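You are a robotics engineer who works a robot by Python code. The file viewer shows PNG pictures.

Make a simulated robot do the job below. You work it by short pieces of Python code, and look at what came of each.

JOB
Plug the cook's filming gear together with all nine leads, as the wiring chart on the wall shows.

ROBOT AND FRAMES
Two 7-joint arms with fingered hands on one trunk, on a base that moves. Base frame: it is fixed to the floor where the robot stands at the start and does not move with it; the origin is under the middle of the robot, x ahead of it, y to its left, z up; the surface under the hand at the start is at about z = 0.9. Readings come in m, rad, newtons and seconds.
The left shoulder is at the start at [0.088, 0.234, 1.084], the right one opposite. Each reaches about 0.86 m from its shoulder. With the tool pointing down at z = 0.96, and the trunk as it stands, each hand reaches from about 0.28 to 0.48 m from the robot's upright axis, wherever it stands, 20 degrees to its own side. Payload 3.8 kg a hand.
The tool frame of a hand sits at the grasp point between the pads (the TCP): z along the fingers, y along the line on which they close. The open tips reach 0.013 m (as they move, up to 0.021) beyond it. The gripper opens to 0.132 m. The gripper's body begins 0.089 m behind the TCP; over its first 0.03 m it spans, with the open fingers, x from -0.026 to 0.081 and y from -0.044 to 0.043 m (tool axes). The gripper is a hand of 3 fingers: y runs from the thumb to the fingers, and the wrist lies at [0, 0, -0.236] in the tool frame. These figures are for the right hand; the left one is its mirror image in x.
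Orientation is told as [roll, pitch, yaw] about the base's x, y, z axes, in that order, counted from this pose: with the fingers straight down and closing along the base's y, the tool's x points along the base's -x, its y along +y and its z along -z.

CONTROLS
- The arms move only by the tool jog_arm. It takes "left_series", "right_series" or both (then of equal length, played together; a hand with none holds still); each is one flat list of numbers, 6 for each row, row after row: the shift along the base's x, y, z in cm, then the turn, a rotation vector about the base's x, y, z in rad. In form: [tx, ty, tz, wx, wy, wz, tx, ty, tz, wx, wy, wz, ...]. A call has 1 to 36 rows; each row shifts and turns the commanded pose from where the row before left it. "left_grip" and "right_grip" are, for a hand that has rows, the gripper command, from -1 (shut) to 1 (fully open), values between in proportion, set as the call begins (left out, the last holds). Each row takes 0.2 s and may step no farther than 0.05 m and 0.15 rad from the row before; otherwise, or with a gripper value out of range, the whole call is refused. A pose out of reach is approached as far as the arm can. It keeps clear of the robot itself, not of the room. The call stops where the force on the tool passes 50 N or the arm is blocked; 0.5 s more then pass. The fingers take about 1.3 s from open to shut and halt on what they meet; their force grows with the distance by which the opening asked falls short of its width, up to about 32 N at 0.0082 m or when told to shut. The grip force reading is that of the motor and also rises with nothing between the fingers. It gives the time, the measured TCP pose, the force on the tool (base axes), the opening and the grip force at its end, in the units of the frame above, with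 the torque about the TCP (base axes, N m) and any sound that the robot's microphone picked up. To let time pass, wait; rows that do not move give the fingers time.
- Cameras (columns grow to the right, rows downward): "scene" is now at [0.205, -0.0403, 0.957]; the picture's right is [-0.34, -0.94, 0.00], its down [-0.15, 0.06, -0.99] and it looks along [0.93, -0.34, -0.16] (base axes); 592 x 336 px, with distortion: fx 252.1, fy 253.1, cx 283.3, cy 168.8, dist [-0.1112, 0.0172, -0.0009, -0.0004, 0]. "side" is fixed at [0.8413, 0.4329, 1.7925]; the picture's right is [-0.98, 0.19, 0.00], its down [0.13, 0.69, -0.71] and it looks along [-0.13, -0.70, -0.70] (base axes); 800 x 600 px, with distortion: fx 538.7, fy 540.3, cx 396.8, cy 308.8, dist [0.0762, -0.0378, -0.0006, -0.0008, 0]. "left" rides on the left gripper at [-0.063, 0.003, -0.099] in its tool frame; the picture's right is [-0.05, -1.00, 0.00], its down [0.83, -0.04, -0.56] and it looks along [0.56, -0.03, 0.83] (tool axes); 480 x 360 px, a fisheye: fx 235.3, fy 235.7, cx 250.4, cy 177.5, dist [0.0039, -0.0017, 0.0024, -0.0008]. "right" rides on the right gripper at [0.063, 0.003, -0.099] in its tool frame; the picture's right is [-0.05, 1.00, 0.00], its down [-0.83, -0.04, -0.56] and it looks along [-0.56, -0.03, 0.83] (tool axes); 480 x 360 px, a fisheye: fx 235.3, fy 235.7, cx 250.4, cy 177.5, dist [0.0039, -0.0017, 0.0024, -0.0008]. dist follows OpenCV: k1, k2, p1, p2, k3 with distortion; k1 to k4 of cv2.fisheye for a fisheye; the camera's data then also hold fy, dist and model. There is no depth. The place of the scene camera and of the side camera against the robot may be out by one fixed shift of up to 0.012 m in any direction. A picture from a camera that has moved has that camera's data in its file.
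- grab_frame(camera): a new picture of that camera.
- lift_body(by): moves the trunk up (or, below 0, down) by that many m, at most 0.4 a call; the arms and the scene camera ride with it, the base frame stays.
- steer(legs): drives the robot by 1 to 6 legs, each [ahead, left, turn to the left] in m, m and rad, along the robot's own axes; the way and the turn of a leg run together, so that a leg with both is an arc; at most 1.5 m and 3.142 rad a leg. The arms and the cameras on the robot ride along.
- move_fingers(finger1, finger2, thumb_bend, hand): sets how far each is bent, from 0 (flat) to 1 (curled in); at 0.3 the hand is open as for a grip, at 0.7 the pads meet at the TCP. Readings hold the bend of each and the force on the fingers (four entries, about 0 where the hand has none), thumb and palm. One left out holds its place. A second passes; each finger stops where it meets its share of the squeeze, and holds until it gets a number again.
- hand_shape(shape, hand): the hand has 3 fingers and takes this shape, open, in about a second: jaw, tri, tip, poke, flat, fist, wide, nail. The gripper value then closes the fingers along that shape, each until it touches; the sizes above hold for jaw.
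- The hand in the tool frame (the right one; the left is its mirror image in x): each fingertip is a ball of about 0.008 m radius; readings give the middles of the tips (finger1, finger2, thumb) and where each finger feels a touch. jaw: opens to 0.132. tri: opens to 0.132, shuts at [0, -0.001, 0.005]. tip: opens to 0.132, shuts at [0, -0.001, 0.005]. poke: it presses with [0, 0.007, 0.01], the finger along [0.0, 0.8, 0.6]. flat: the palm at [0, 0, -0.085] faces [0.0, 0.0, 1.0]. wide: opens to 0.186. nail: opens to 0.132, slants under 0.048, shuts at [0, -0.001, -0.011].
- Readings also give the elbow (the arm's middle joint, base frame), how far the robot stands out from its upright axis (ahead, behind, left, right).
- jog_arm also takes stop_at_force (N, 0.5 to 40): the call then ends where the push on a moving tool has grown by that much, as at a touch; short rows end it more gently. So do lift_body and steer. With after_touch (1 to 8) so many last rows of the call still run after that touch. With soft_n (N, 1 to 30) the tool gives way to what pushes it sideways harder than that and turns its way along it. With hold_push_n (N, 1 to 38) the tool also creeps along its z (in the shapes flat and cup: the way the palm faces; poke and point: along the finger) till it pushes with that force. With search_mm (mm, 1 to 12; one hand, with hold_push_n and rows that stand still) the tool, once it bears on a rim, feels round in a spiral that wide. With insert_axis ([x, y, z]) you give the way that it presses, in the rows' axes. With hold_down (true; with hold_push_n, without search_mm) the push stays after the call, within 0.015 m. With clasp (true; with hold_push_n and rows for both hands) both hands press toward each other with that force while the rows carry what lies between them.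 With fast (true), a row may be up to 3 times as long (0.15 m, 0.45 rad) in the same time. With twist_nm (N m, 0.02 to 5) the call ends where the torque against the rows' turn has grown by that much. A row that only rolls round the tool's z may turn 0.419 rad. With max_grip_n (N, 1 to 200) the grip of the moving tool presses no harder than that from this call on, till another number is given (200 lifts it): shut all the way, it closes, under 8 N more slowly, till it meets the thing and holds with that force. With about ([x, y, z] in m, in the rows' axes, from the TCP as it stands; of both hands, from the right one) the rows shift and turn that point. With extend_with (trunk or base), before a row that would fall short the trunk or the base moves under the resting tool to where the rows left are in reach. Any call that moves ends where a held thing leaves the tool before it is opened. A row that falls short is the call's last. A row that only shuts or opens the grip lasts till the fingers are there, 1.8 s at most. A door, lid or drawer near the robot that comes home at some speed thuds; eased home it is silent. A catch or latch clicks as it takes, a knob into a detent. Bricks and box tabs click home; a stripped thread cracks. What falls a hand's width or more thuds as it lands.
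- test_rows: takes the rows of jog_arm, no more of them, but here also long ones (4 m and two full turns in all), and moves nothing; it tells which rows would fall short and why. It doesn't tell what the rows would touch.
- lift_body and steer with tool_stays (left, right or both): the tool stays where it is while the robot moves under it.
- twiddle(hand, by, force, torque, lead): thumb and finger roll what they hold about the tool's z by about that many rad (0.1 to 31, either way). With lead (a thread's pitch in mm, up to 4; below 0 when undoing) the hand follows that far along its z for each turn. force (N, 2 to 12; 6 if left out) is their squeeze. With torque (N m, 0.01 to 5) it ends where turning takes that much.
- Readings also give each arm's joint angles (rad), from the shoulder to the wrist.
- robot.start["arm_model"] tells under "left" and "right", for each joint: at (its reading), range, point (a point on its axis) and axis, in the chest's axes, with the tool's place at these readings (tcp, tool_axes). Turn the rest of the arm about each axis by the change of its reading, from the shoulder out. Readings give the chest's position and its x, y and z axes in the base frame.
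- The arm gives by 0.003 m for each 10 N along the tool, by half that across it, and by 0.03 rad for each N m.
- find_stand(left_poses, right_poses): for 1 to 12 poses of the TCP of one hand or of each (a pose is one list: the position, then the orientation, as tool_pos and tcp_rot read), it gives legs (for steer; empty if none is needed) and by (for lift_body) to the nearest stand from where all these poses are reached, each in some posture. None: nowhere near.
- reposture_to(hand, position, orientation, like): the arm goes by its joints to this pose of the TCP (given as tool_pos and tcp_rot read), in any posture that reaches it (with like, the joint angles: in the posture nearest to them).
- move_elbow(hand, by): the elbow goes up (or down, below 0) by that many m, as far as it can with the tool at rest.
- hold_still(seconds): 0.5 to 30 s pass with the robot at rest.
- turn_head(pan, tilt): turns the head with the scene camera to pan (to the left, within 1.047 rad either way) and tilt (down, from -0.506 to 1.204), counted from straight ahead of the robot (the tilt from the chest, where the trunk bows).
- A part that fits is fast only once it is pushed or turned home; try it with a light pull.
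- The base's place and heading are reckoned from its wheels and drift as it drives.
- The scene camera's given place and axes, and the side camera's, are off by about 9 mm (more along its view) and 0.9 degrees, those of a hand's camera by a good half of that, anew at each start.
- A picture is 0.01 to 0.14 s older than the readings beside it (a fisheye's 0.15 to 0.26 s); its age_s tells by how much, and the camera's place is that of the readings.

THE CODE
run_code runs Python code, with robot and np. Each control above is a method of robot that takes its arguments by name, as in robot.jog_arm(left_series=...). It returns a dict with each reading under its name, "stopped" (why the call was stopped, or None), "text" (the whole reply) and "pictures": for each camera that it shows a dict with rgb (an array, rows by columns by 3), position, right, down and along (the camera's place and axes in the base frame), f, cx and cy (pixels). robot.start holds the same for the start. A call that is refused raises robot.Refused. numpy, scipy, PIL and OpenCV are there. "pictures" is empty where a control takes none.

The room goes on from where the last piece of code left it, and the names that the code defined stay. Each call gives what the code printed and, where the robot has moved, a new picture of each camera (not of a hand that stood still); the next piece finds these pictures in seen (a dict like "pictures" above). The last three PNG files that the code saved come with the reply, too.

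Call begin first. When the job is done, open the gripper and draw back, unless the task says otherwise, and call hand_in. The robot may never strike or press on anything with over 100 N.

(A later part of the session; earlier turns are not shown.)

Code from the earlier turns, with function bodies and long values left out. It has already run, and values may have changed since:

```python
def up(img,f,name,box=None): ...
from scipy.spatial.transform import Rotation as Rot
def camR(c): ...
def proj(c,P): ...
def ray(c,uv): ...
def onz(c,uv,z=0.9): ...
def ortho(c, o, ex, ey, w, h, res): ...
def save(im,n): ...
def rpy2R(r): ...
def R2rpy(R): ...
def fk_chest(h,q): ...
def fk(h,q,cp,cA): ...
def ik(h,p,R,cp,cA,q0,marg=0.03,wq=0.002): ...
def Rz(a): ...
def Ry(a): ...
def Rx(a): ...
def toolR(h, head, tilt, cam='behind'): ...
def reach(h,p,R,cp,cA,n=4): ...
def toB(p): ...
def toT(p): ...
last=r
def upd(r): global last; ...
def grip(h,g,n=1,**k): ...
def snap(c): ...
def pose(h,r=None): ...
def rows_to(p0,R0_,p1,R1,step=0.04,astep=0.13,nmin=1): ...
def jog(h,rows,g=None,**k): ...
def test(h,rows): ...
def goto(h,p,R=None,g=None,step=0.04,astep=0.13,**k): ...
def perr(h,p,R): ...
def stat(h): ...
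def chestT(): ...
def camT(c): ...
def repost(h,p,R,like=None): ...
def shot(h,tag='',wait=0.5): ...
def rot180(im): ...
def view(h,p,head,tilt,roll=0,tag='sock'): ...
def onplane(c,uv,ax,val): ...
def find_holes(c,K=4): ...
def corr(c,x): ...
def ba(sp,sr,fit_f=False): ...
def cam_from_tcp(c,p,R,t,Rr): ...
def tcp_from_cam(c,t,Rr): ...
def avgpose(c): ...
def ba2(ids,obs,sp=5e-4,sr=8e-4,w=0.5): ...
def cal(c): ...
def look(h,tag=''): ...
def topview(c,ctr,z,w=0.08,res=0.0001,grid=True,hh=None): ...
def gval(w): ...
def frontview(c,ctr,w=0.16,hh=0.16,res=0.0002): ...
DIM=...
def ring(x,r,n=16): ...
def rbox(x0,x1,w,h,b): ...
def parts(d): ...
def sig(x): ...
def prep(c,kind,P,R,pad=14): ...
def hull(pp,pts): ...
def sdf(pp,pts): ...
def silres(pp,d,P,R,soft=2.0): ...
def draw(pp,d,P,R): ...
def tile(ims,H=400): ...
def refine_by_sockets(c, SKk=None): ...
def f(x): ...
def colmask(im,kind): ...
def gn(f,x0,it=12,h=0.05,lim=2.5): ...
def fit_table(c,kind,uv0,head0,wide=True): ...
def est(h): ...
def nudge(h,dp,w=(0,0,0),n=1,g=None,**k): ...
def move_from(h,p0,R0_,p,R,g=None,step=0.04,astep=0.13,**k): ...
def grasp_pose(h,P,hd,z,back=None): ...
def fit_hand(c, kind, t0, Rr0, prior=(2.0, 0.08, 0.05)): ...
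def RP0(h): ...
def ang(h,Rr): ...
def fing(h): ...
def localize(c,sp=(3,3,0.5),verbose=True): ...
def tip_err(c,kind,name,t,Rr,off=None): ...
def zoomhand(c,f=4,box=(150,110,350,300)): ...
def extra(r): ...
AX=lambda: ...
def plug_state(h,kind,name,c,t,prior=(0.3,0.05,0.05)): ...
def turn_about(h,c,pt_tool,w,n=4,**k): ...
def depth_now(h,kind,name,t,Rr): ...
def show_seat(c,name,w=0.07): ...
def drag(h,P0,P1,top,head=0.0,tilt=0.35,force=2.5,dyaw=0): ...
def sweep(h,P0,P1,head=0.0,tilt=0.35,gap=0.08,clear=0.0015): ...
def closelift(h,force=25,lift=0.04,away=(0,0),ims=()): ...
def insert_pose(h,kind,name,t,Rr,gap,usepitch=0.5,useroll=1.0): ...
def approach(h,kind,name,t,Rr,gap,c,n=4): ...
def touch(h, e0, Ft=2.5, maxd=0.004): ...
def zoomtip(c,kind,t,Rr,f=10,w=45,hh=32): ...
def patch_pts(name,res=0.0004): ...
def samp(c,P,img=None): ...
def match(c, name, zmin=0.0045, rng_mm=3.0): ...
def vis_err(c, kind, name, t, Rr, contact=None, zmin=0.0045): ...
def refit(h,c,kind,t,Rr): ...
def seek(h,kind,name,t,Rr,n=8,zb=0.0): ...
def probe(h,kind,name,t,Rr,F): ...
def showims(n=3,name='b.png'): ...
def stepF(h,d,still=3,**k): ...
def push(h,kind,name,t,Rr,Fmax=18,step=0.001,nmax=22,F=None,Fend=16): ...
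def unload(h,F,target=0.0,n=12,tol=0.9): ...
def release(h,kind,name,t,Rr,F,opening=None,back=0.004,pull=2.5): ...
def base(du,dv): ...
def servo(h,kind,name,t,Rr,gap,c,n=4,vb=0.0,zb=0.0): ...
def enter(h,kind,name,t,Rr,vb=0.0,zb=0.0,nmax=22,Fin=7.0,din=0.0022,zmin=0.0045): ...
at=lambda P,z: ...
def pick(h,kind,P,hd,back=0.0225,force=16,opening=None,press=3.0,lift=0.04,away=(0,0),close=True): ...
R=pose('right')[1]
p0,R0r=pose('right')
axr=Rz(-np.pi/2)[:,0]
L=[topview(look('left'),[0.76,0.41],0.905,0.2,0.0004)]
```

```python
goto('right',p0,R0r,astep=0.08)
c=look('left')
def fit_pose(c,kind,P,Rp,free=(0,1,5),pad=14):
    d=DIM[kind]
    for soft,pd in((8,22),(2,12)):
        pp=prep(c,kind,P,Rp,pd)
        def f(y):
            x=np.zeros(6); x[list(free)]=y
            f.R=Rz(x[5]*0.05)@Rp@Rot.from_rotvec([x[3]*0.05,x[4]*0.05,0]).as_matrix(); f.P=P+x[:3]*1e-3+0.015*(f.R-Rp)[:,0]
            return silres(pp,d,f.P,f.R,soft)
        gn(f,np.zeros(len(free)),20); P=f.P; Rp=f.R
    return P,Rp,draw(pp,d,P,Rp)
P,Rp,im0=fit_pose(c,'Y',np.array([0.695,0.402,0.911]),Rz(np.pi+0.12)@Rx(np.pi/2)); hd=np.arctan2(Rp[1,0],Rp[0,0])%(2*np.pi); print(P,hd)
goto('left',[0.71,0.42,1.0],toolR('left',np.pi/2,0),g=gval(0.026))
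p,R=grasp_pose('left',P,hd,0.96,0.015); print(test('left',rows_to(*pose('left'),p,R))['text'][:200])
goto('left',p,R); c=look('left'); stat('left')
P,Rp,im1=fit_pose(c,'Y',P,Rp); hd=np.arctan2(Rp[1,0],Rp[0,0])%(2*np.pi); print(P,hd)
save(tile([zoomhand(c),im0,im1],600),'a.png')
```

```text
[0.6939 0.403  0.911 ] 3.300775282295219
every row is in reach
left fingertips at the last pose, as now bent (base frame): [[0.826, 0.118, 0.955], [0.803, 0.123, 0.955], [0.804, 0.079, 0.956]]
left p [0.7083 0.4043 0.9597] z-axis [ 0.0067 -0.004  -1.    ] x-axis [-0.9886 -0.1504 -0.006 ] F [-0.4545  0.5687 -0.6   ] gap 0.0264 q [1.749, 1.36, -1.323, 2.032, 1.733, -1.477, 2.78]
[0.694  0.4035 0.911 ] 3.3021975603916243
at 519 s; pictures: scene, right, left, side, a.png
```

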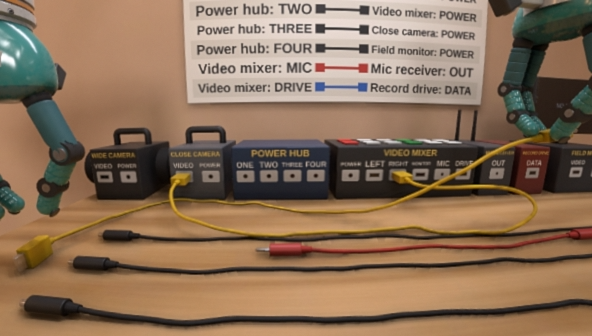

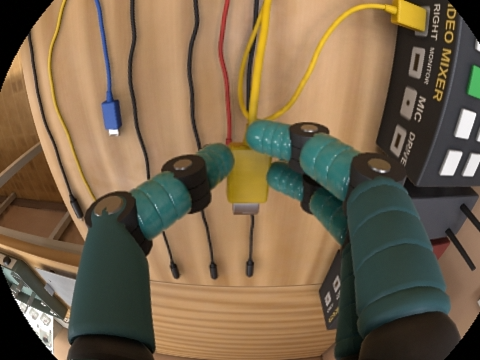

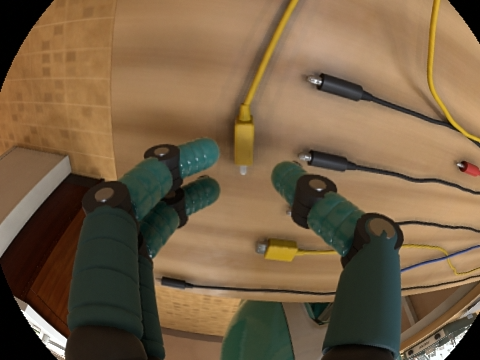

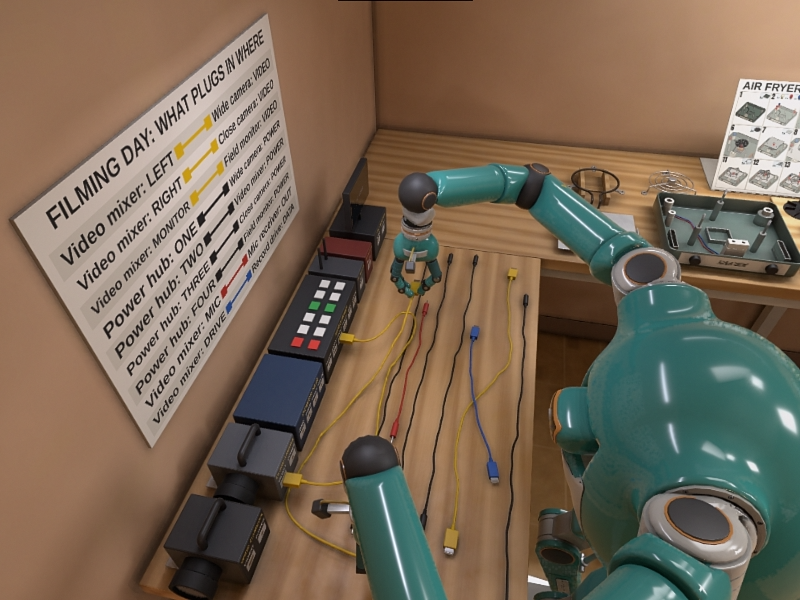

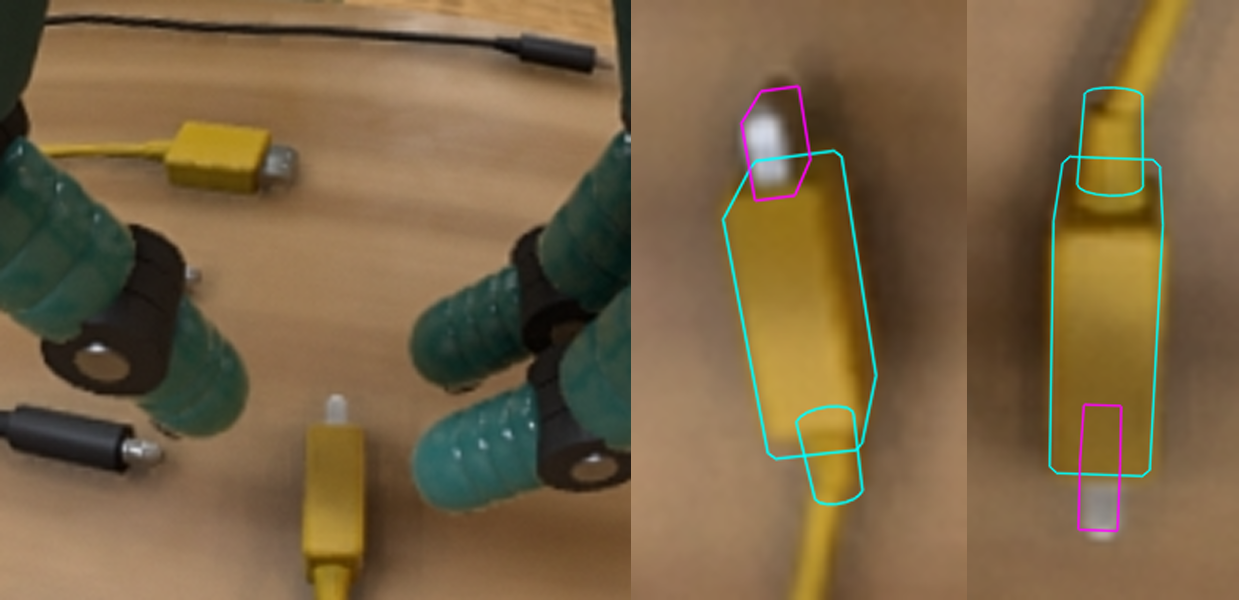

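```python
p,R=grasp_pose('left',P,hd,0.9165,0.015); move_from('left',c['tcp'],c['R'],p,R,step=0.008,stop_at_force=4); 
grip('left',-1,max_grip_n=14); fing('left')
nudge('left',[0,0,0.025],n=3)
goto('left',[0.76,0.455,0.94],toolR('left',2.4,0),step=0.015,astep=0.08)
goto('right',[0.76,-0.17,1.0],step=0.015,stop_at_force=4)
goto('left',[0.785,0.475,0.94],toolR('left',np.pi/2,0),step=0.015,astep=0.08)
for i in range(8):
    r=nudge('right',[0.002,-0.01,0],n=2); F=stepF('right',[0,0,0]); print(pose('right')[0],F)
    if F[1]>0.9: break
fing('left'); fing('right')
```

```text
left gap 0.0091 gf 14.0 ff [5.4, 5.4, 0.0, 0.0, 10.7, 0.0] tips [[-0.0121, 0.0105, 0.0049], [0.0114, 0.0113, 0.0044], [0.0002, -0.0133, 0.0032]] F [-0.1527 -0.931   0.3   ] M [-0.0262  0.0107  0.    ]
[ 0.762  -0.1773  1.0009] [ 0.2918 -0.0543 -0.11  ]
[ 0.7637 -0.1899  1.0005] [ 0.11   -0.0849 -0.53  ]
[ 0.7649 -0.1987  0.9987] [ 0.0949 -0.0478  0.09  ]
[ 0.7671 -0.2075  0.9998] [0.1187 0.0266 0.06  ]
[ 0.7688 -0.2181  0.9986] [ 0.057   0.4979 -0.14  ]
[ 0.7723 -0.2282  0.9986] [ 0.1541  3.0518 -0.4   ]
left gap 0.0091 gf 14.3 ff [6.5, 6.2, 0.0, 0.0, 12.7, 0.0] tips [[-0.0121, 0.0105, 0.0049], [0.0114, 0.0113, 0.0044], [0.0002, -0.0133, 0.0032]] F [ 0.4493 -2.6302  0.1   ] M [-0.0408 -0.0062  0.02  ]
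right gap 0.0134 gf 15.8 ff [4.9, 8.8, 0.1, 0.1, 12.6, 0.1] tips [[0.0123, 0.0076, 0.0041], [-0.0123, 0.0173, 0.0057], [-0.0003, -0.0145, 0.0023]] F [-0.3352  3.6534  0.1   ] M [ 0.0485 -0.0122  0.01  ]
at 543 s; pictures: scene, right, left, side
```

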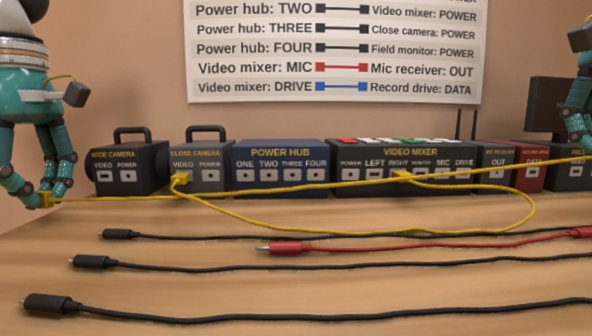

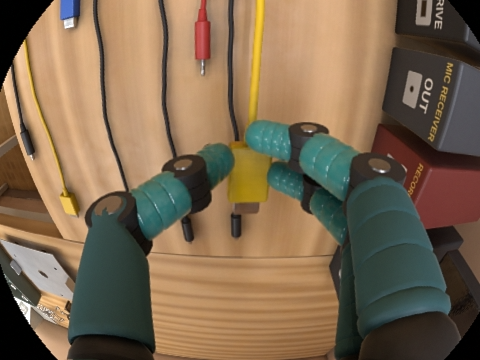

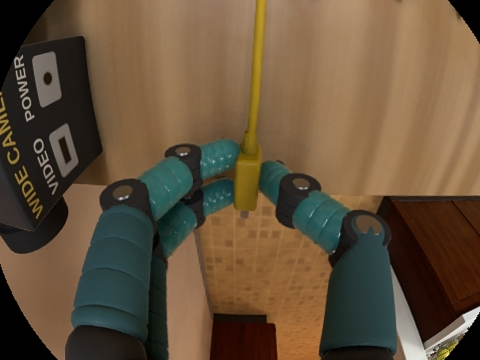

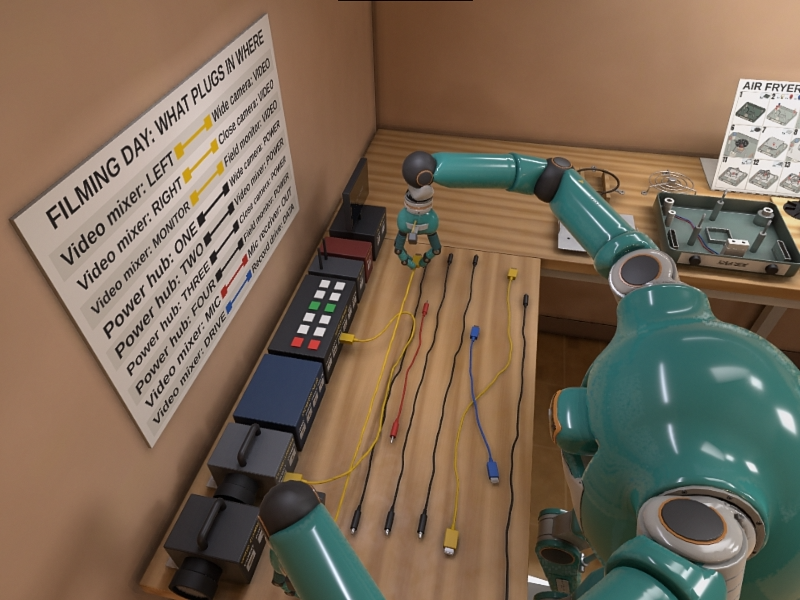

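```python
nudge('right',[0,0.008,0],n=2)
Rl=Ry(-0.85)@toolR('left',np.pi/2,0)
print(test('left',rows_to(*pose('left'),[0.79,0.47,0.94],Rl))['text'][:200])
goto('left',[0.79,0.47,0.942],Rl,astep=0.08,stop_at_force=5); stat('left')
r=nudge('left',[0,0,-0.024],n=12,stop_at_force=2.5); fing('left'); stat('left')
nudge('left',[0,0,0.004])
c=look('left'); a=zoomhand(c)
grip('left',gval(0.02),n=3); c=look('left'); b=zoomhand(c); fing('left')
nudge('left',[-0.03,0,0.002],n=10,stop_at_force=4); nudge('left',[-0.01,0,0.05],n=4)
goto('left',[0.785,0.46,0.98],toolR('left',np.pi/2,0),g=gval(0.05)); c=look('left')
save(np.hstack([a,b]),'b.png'); save(topview(c,[0.79,0.45],0.905,0.19,0.00025),'a.png')
```

```text
every row is in reach
left fingertips at the last pose, as now bent (base frame): [[0.916, 0.113, 0.945], [0.926, 0.135, 0.946], [0.905, 0.131, 0.929]]
left p [0.79   0.4708 0.9434] z-axis [ 0.7519  0.0024 -0.6592] x-axis [0.0012 1.     0.005 ] F [ 0.5317 -0.7532  0.5   ] gap 0.0091 q [1.367, 1.621, -1.293, 2.349, 0.581, -1.0, 1.487]
left gap 0.0092 gf 13.7 ff [6.8, 7.0, 0.0, 0.0, 15.9, 0.0] tips [[-0.0116, 0.0109, 0.005], [0.0114, 0.0113, 0.0044], [0.0002, -0.0133, 0.0032]] F [1.0383 0.1089 2.4   ] M [ 0.0131 -0.0054 -0.01  ]
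left p [0.7906 0.4692 0.9214] z-axis [ 0.7533  0.003  -0.6577] x-axis [0.0012 1.     0.006 ] F [1.0383 0.1089 2.4   ] gap 0.0092 q [1.311, 1.587, -1.306, 2.328, 0.497, -0.991, 1.524]
left gap 0.0186 gf 0.2 ff [0.0, 0.0, 0.1, 0.0, 2.1, 0.1] tips [[-0.0126, 0.0149, 0.0066], [0.0123, 0.0158, 0.0057], [0.0001, -0.0179, 0.0025]] F [ 0.6239 -0.7146  2.3   ] M [-0.0039  0.0092 -0.02  ]
at 558 s; pictures: scene, right, left, side, b.png, a.png
```

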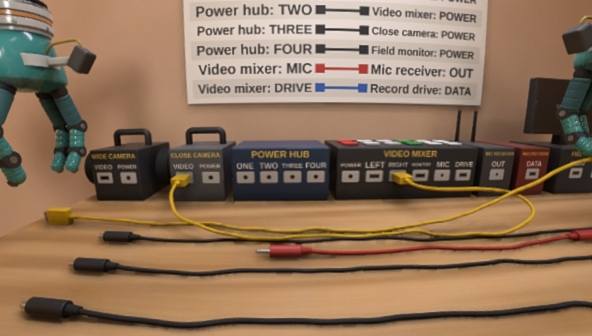

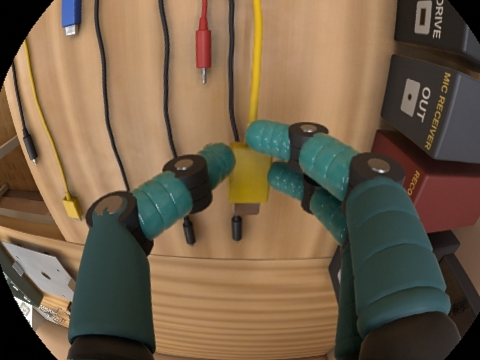

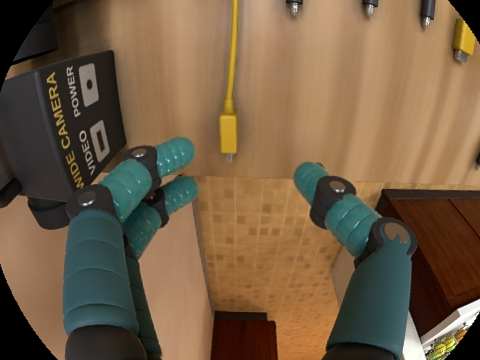

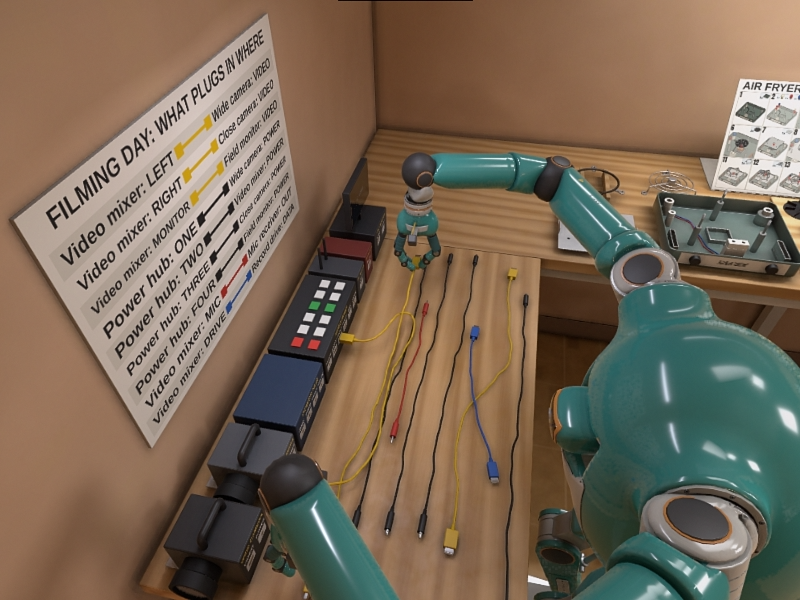

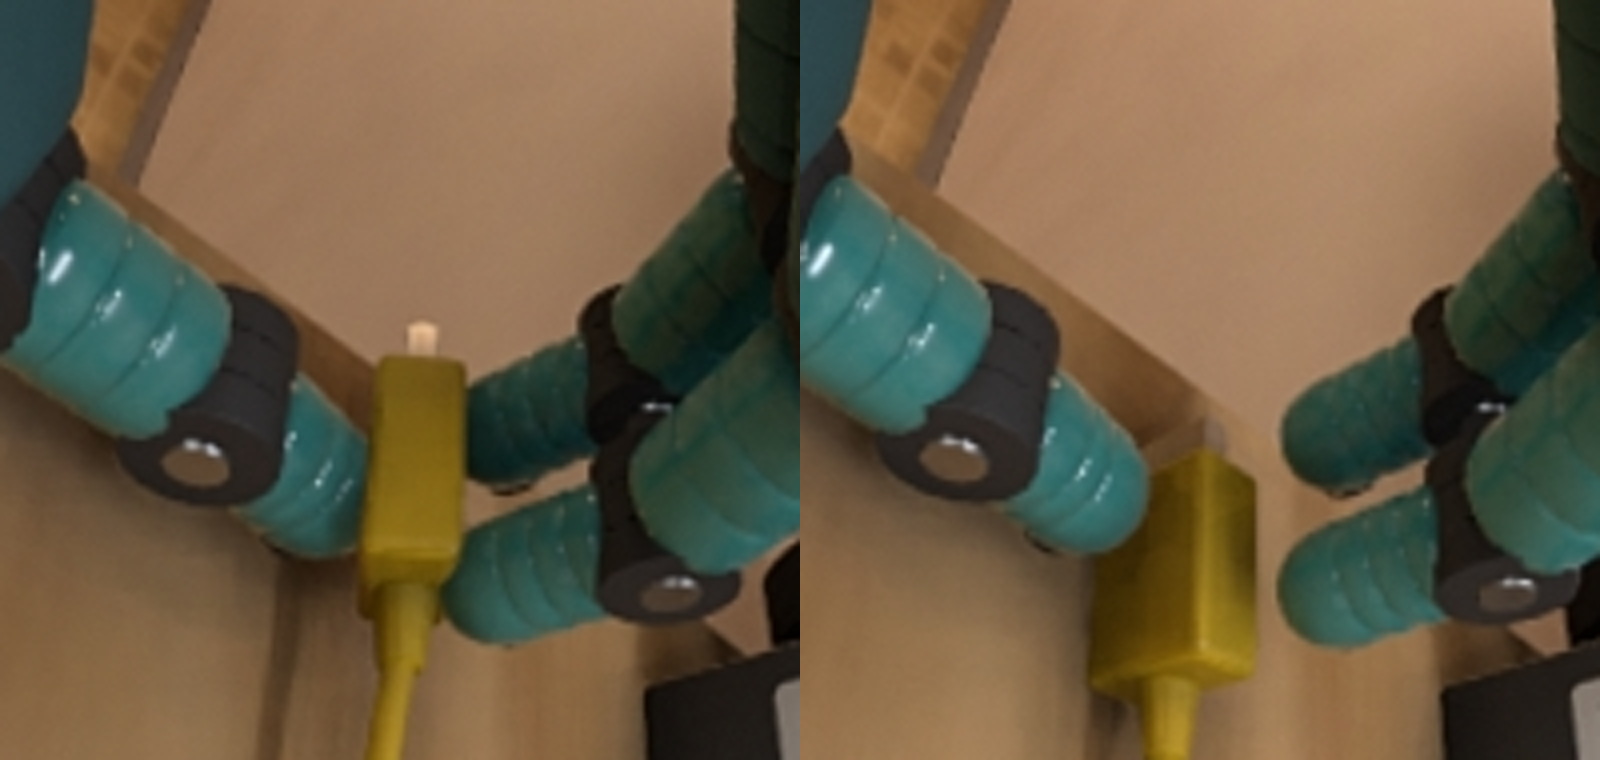

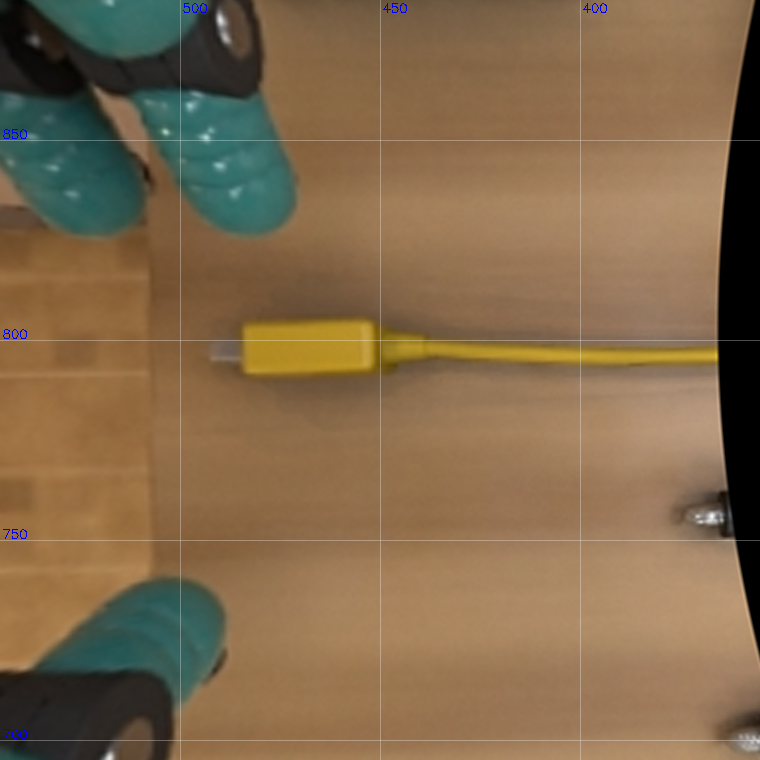

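```python
goto('right',[0.785,-0.205,0.99],step=0.01)
p0,R0r=pose('right'); L=[topview(look('left'),[0.79,0.45],0.905,0.15,0.0003)]
print(test('right',rows_to(*pose('right'),p0,Rot.from_rotvec(axr*1.2).as_matrix()@R0r))['text'][:200])
for a_ in (0.6,1.15):
    goto('right',p0,Rot.from_rotvec(axr*a_).as_matrix()@R0r,astep=0.08); upd(robot.hold_still(seconds=1)); L.append(topview(look('left'),[0.79,0.45],0.905,0.15,0.0003))
save(np.hstack(L),'a.png'); fing('right'); stat('right')
```

```text
every row is in reach
right fingertips at the last pose, as now bent (base frame): [[0.656, -0.482, 0.995], [0.653, -0.506, 1.005], [0.644, -0.492, 0.976]]
right gap 0.0124 gf 16.1 ff [3.1, 10.7, 0.0, 0.0, 13.9, 0.0] tips [[0.0117, 0.0085, 0.0043], [-0.0115, 0.0175, 0.0052], [-0.0003, -0.0145, 0.0023]] F [-0.27    0.6458 -0.8   ] M [-0.0054 -0.0131  0.03  ]
right p [ 0.7864 -0.2042  0.989 ] z-axis [ 0.9166  0.0024 -0.3997] x-axis [-0.0396  0.9956 -0.0849] F [-0.27    0.6458 -0.8   ] gap 0.0124 q [0.705, 1.874, -0.806, 2.367, 0.019, -0.754, 1.765]
at 567 s; pictures: scene, right, side, a.png
```

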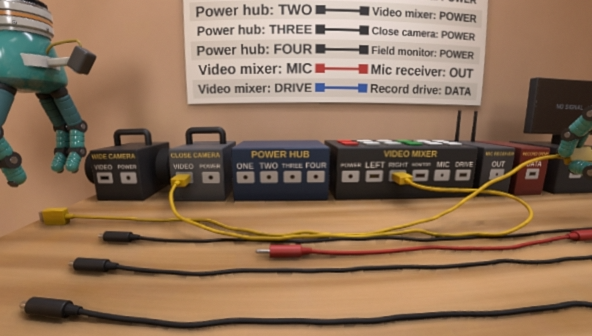

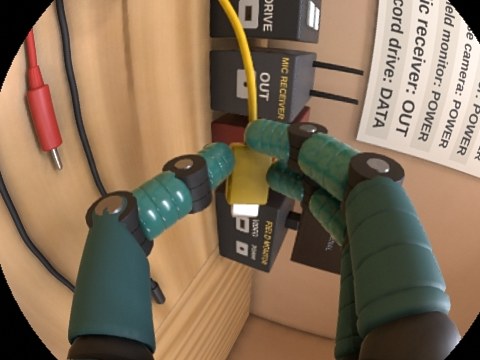

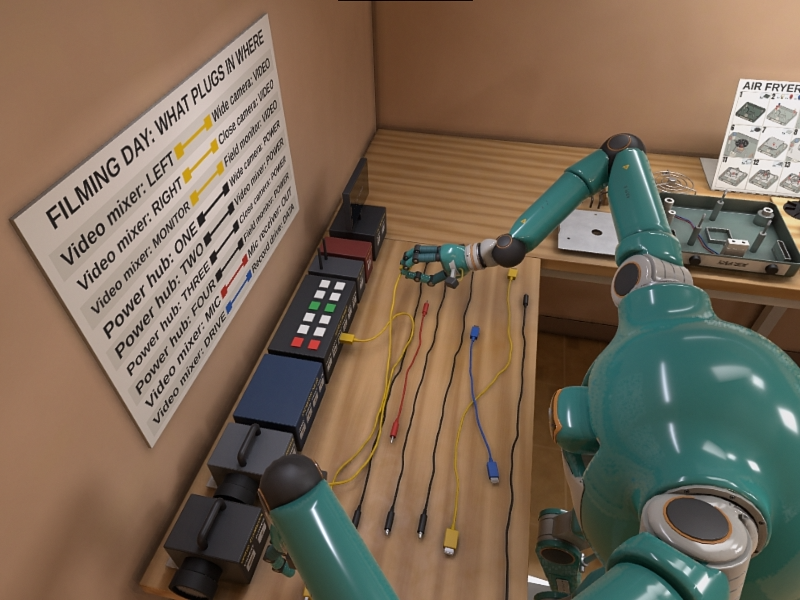

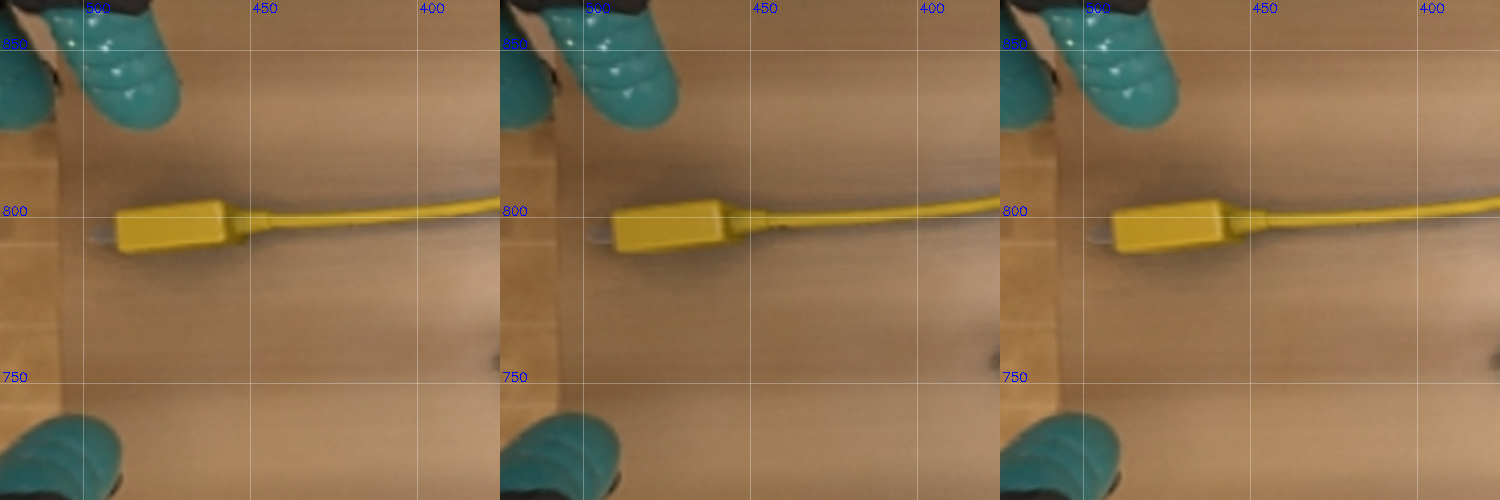

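```python
nudge('right',[0,-0.04,0],n=6,stop_at_force=3); c=look('left')
P,Rp,im0=fit_pose(c,'Y',np.array([0.796,0.46,0.911]),Rz(np.pi/2)@Rx(np.pi/2)); P,Rp,im0=fit_pose(c,'Y',P,Rp); hd=np.arctan2(Rp[1,0],Rp[0,0]); print(P,hd)
save(tile([topview(c,[0.79,0.45],0.905,0.15,0.0003),im0],500),'a.png')
```

```text
[0.7937 0.4536 0.911 ] 1.6648455749607383
at 569 s; pictures: scene, right, side, a.png
```

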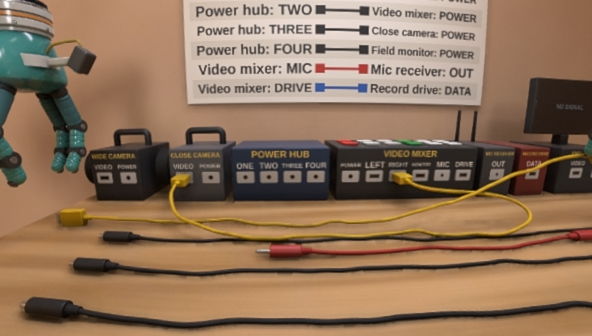

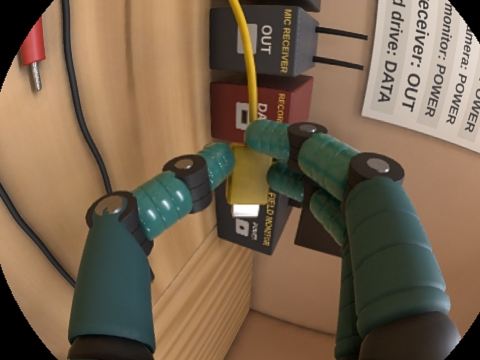

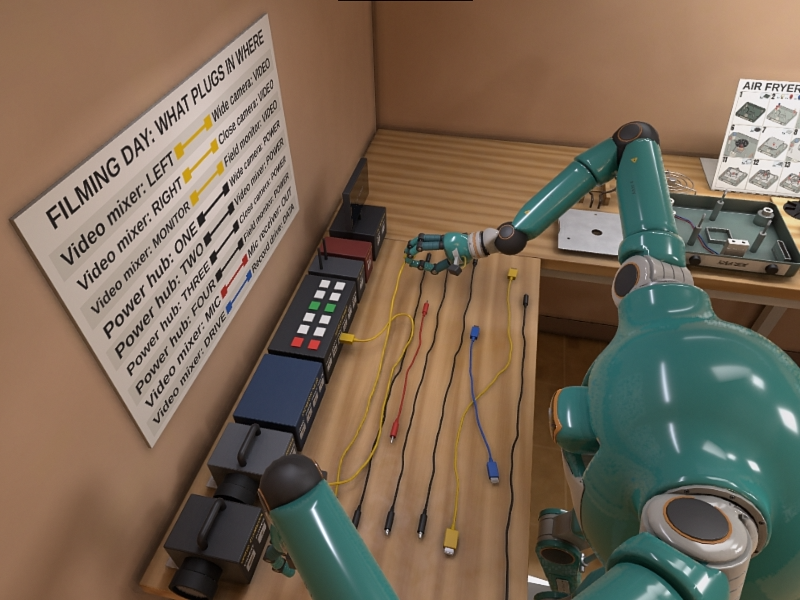

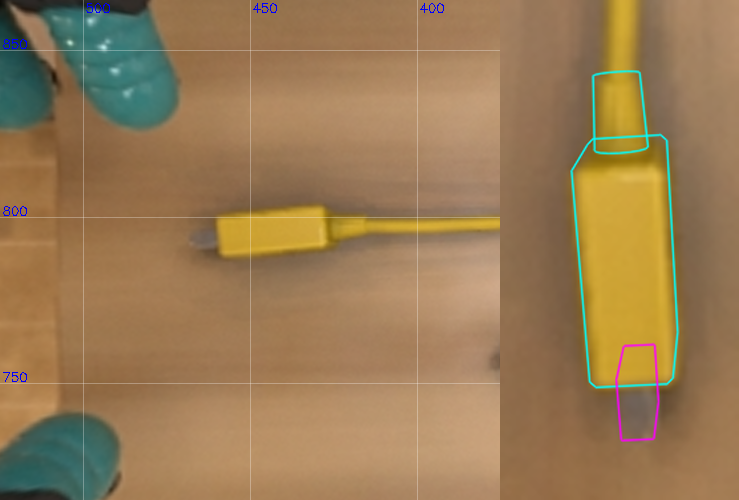

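```python
def topple(h,ctr,hd,dirv,tilt=0.35,gap=0.08):
    R=toolR(h,hd,tilt); sx=1 if h=='right' else -1
    ball=np.array([sx*0.012,gap/2+0.008,0.005]); at=lambda P,z: np.array([P[0],P[1],z])-R@ball
    S0=ctr-dirv*0.002
    goto(h,at(S0,0.97),R,g=gval(gap)); goto(h,at(S0,0.938),R,step=0.01); c=look(h); b0=c['tcp']+c['R']@ball
    nudge(h,np.r_[(S0-b0)[:2],-0.005],n=3); r=jog(h,[[0]*6]*10,hold_push_n=3,insert_axis=[0,0,-1]); c=look(h); print(c['tcp']+c['R']@ball,toT(last[h+'_force'])); L=[zoomhand(c,2,(80,60,400,300))]
    for k in range(5):
        r=nudge(h,dirv*0.005,n=8,hold_push_n=3,insert_axis=[0,0,-1]); c=look(h); b=c['tcp']+c['R']@ball; print(toT(last[h+'_force']),b); L.append(zoomhand(c,2,(80,60,400,300)))
        if b[2]<0.9205: break
    while len(L)<6: L.append(L[0]*0)
    save(np.vstack([np.hstack(L[:3]),np.hstack(L[3:])]),'b.png')
    nudge(h,[0,0,0.04],n=8)
topple('left',P-0.015*Rz(hd)[:,0],hd,Rz(hd)[:,1])
goto('left',[0.785,0.44,0.98],toolR('left',np.pi/2,0),g=gval(0.05)); c=look('left'); save(topview(c,[0.79,0.43],0.905,0.15,0.0003),'a.png')
```

```text
[0.7987 0.4379 0.9318] [0.0923 0.0386 1.7   ]
[0.6761 0.7162 5.1   ] [0.7939 0.4365 0.9313]
[-0.0605 -0.8924  2.7   ] [0.7878 0.4372 0.932 ]
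[-0.5921 -0.1392  1.5   ] [0.783  0.4368 0.9314]
[-0.4462  0.0302  1.4   ] [0.7785 0.4367 0.9297]
[ 0.2148  0.5233 -0.1   ] [0.7725 0.4369 0.9247]
at 592 s; pictures: scene, left, side, b.png, a.png
```

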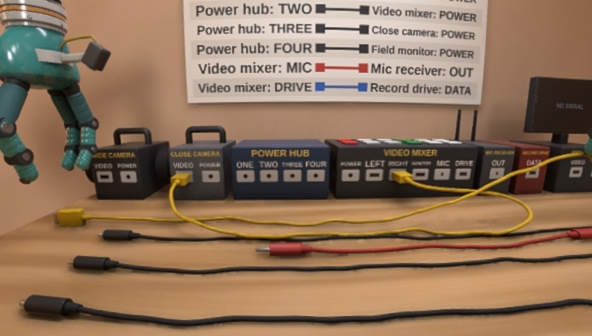

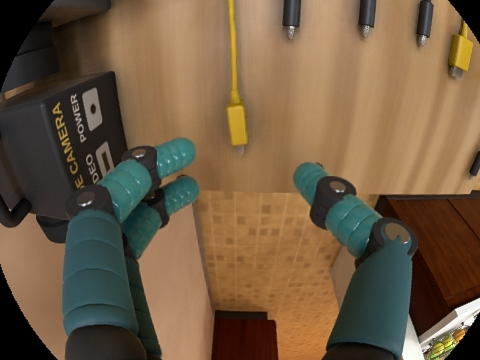

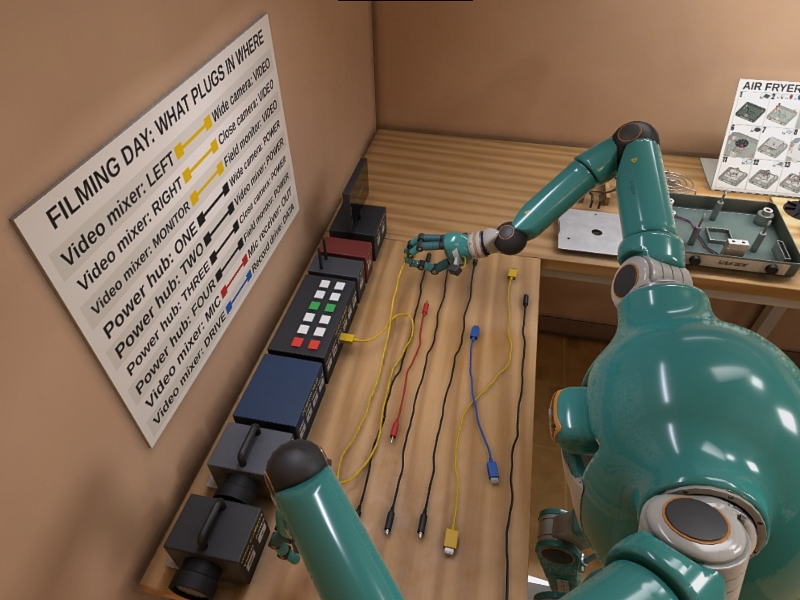

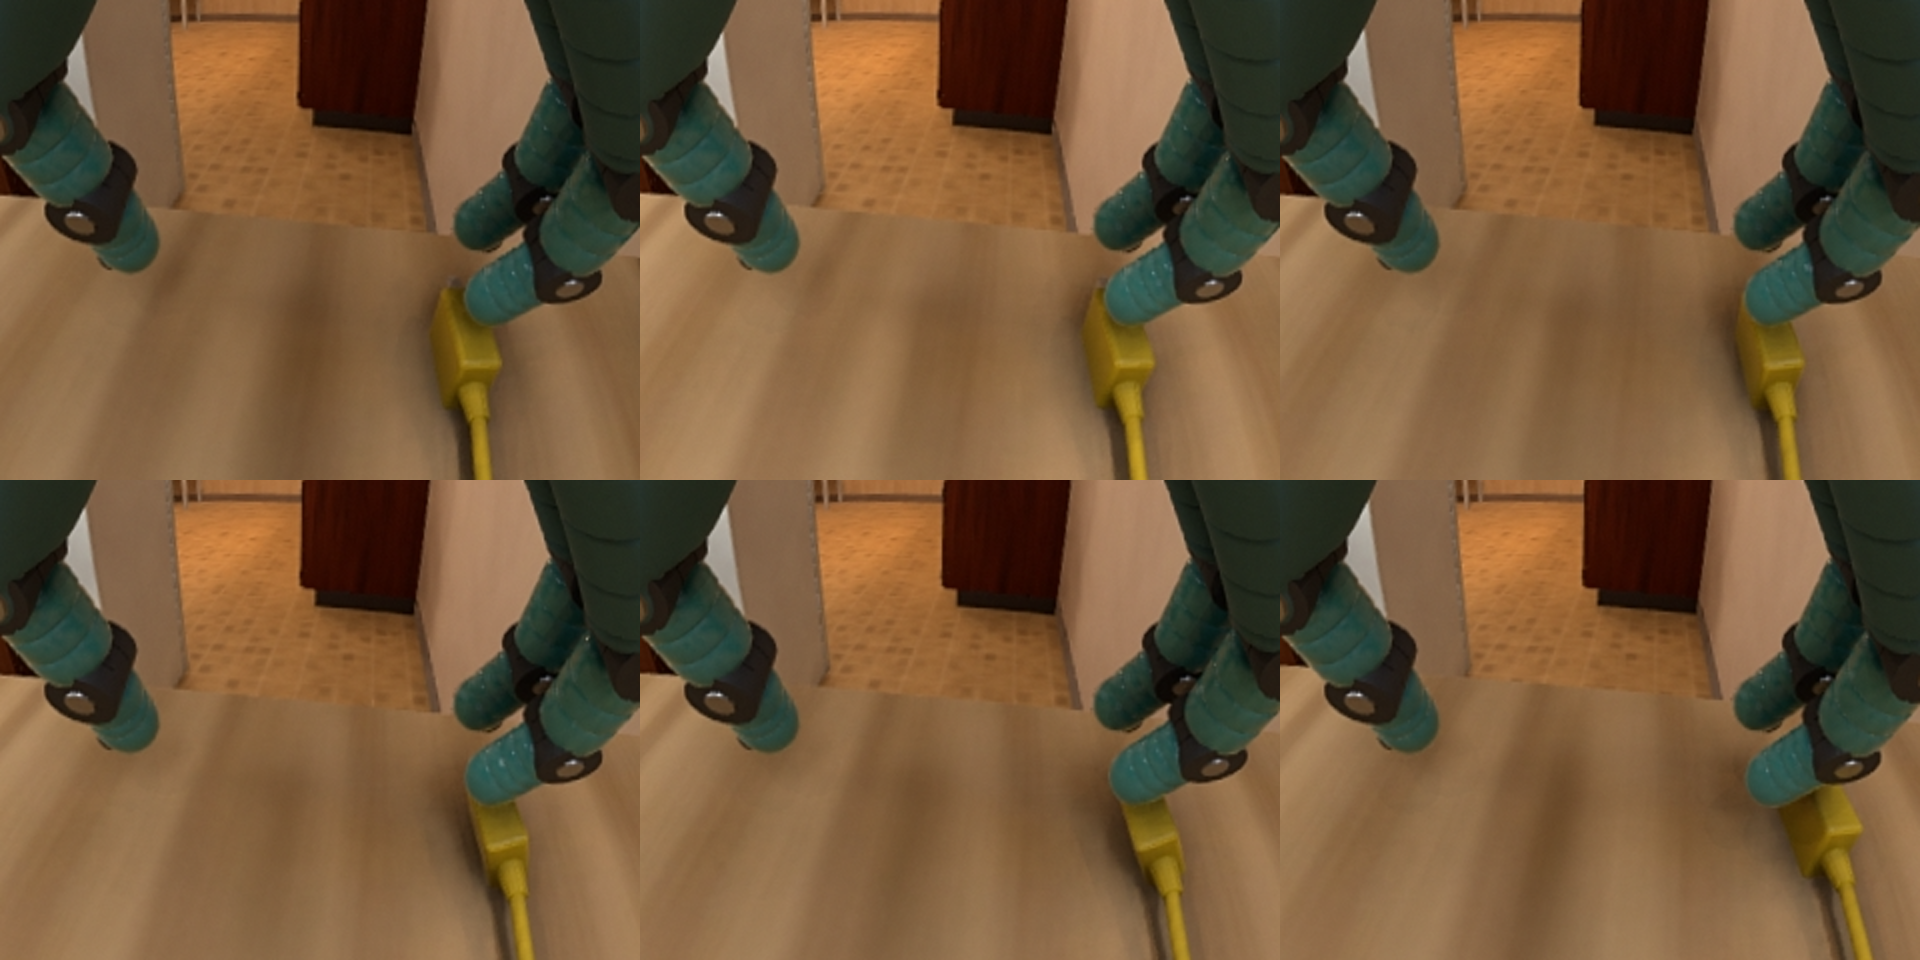

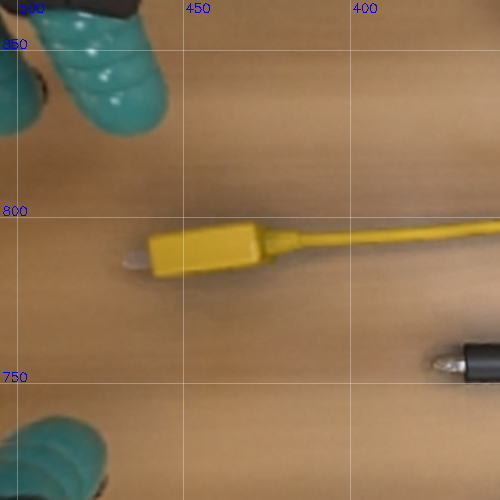

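```python
pr=pose('right')[0]; goto('right',pr+[0,0,0.005],R0r,astep=0.08); 
goto('right',pr+[-0.01,0,0.005],Rot.from_rotvec(-axr*0.3).as_matrix()@R0r,astep=0.08); fing('right')
c=look('left'); P,Rp,im0=fit_pose(c,'Y',np.array([0.788,0.454,0.911]),Rz(np.pi/2+0.1)@Rx(np.pi/2)); hd=np.arctan2(Rp[1,0],Rp[0,0]); print(P,hd)
save(tile([topview(c,[0.79,0.45],0.905,0.15,0.0003),im0],500),'a.png')
```

```text
right gap 0.0111 gf 16.0 ff [0.5, 11.8, 0.1, 0.1, 11.9, 0.0] tips [[0.0121, 0.0013, 0.0022], [-0.0123, 0.0167, 0.0055], [0.0004, -0.0129, 0.0036]] F [-0.3539  0.0688  0.1   ] M [-0.0131  0.0054 -0.04  ]
[0.7887 0.4513 0.911 ] 1.7093335490896087
at 597 s; pictures: scene, right, side, a.png
```

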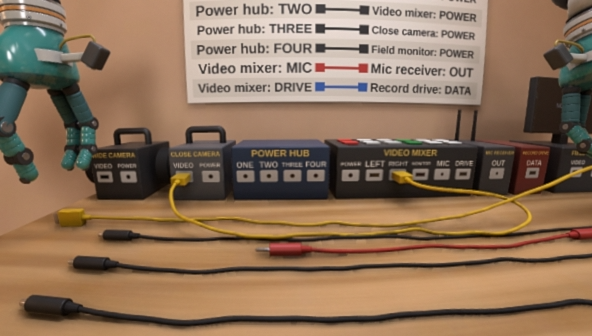

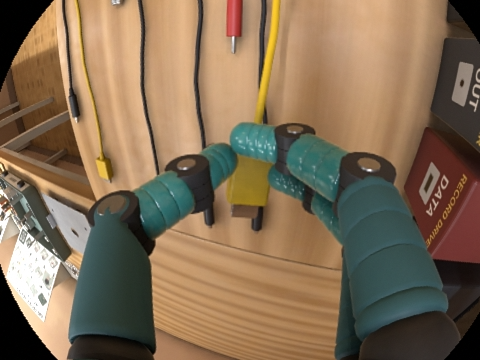

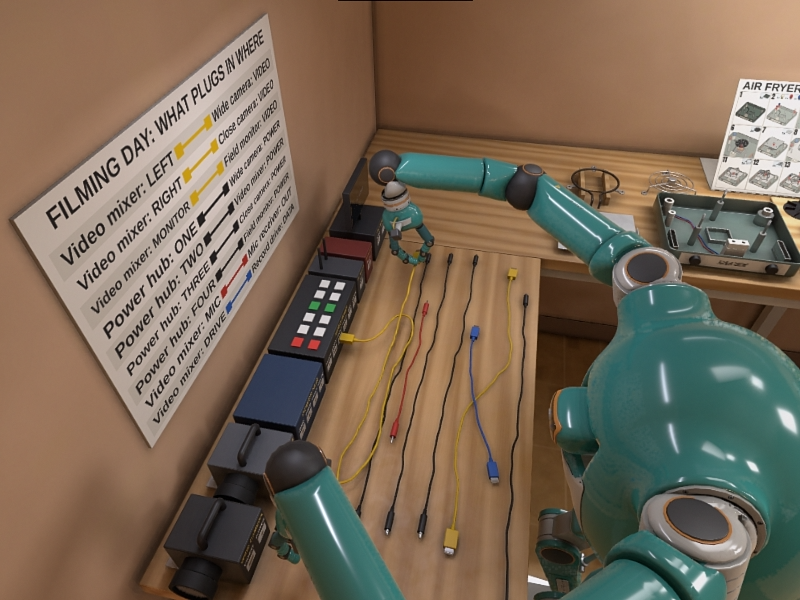

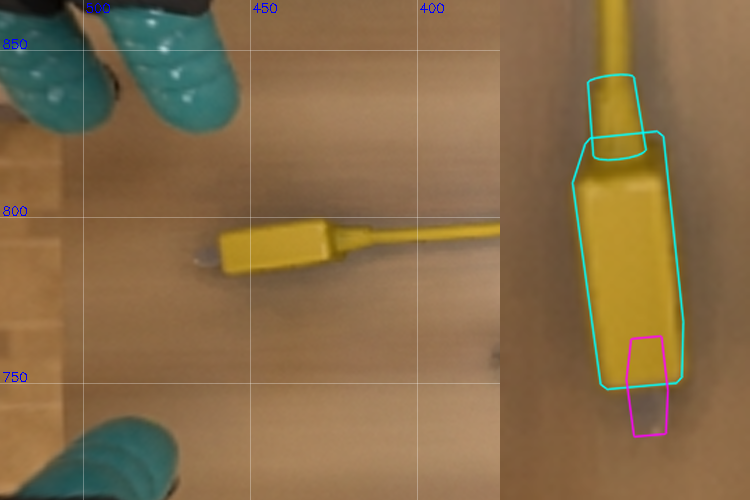

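```python
goto('right',[0.80,-0.238,0.96],toolR('right',-np.pi/2+0.15,0),step=0.015,astep=0.1)
goto('right',[0.80,-0.236,0.928],step=0.008)
r=nudge('right',[0,0,-0.016],n=10,stop_at_force=2.5); stat('right')
grip('right',gval(0.030)); nudge('right',[0,0,0.06],n=5,g=gval(0.045)); c=look('right'); a=topview(c,[0.80,-0.24],0.905,0.15,0.0003)
c=look('left'); P,Rp,im0=fit_pose(c,'Y',P,Rp); P,Rp,im0=fit_pose(c,'Y',P,Rp); hd=np.arctan2(Rp[1,0],Rp[0,0]); print(P,hd)
save(tile([a,topview(c,[0.79,0.45],0.905,0.15,0.0003),im0],500),'a.png')
```

```text
STOPPED: stopped in row 8 (right hand): the force on the tool changed by as much as was asked; the commanded pose now lies on the row's line, as far along as the tool got
right p [ 0.8011 -0.2376  0.9182] z-axis [ 0.0064 -0.0021 -1.    ] x-axis [-0.1473  0.9891 -0.003 ] F [-0.7146 -0.6239  0.5   ] gap 0.0112 q [1.395, 1.379, -1.045, 1.47, 1.609, -1.541, 0.272]
[0.7865 0.4552 0.911 ] 1.7883337272886515
at 606 s; pictures: scene, right, side, a.png
```

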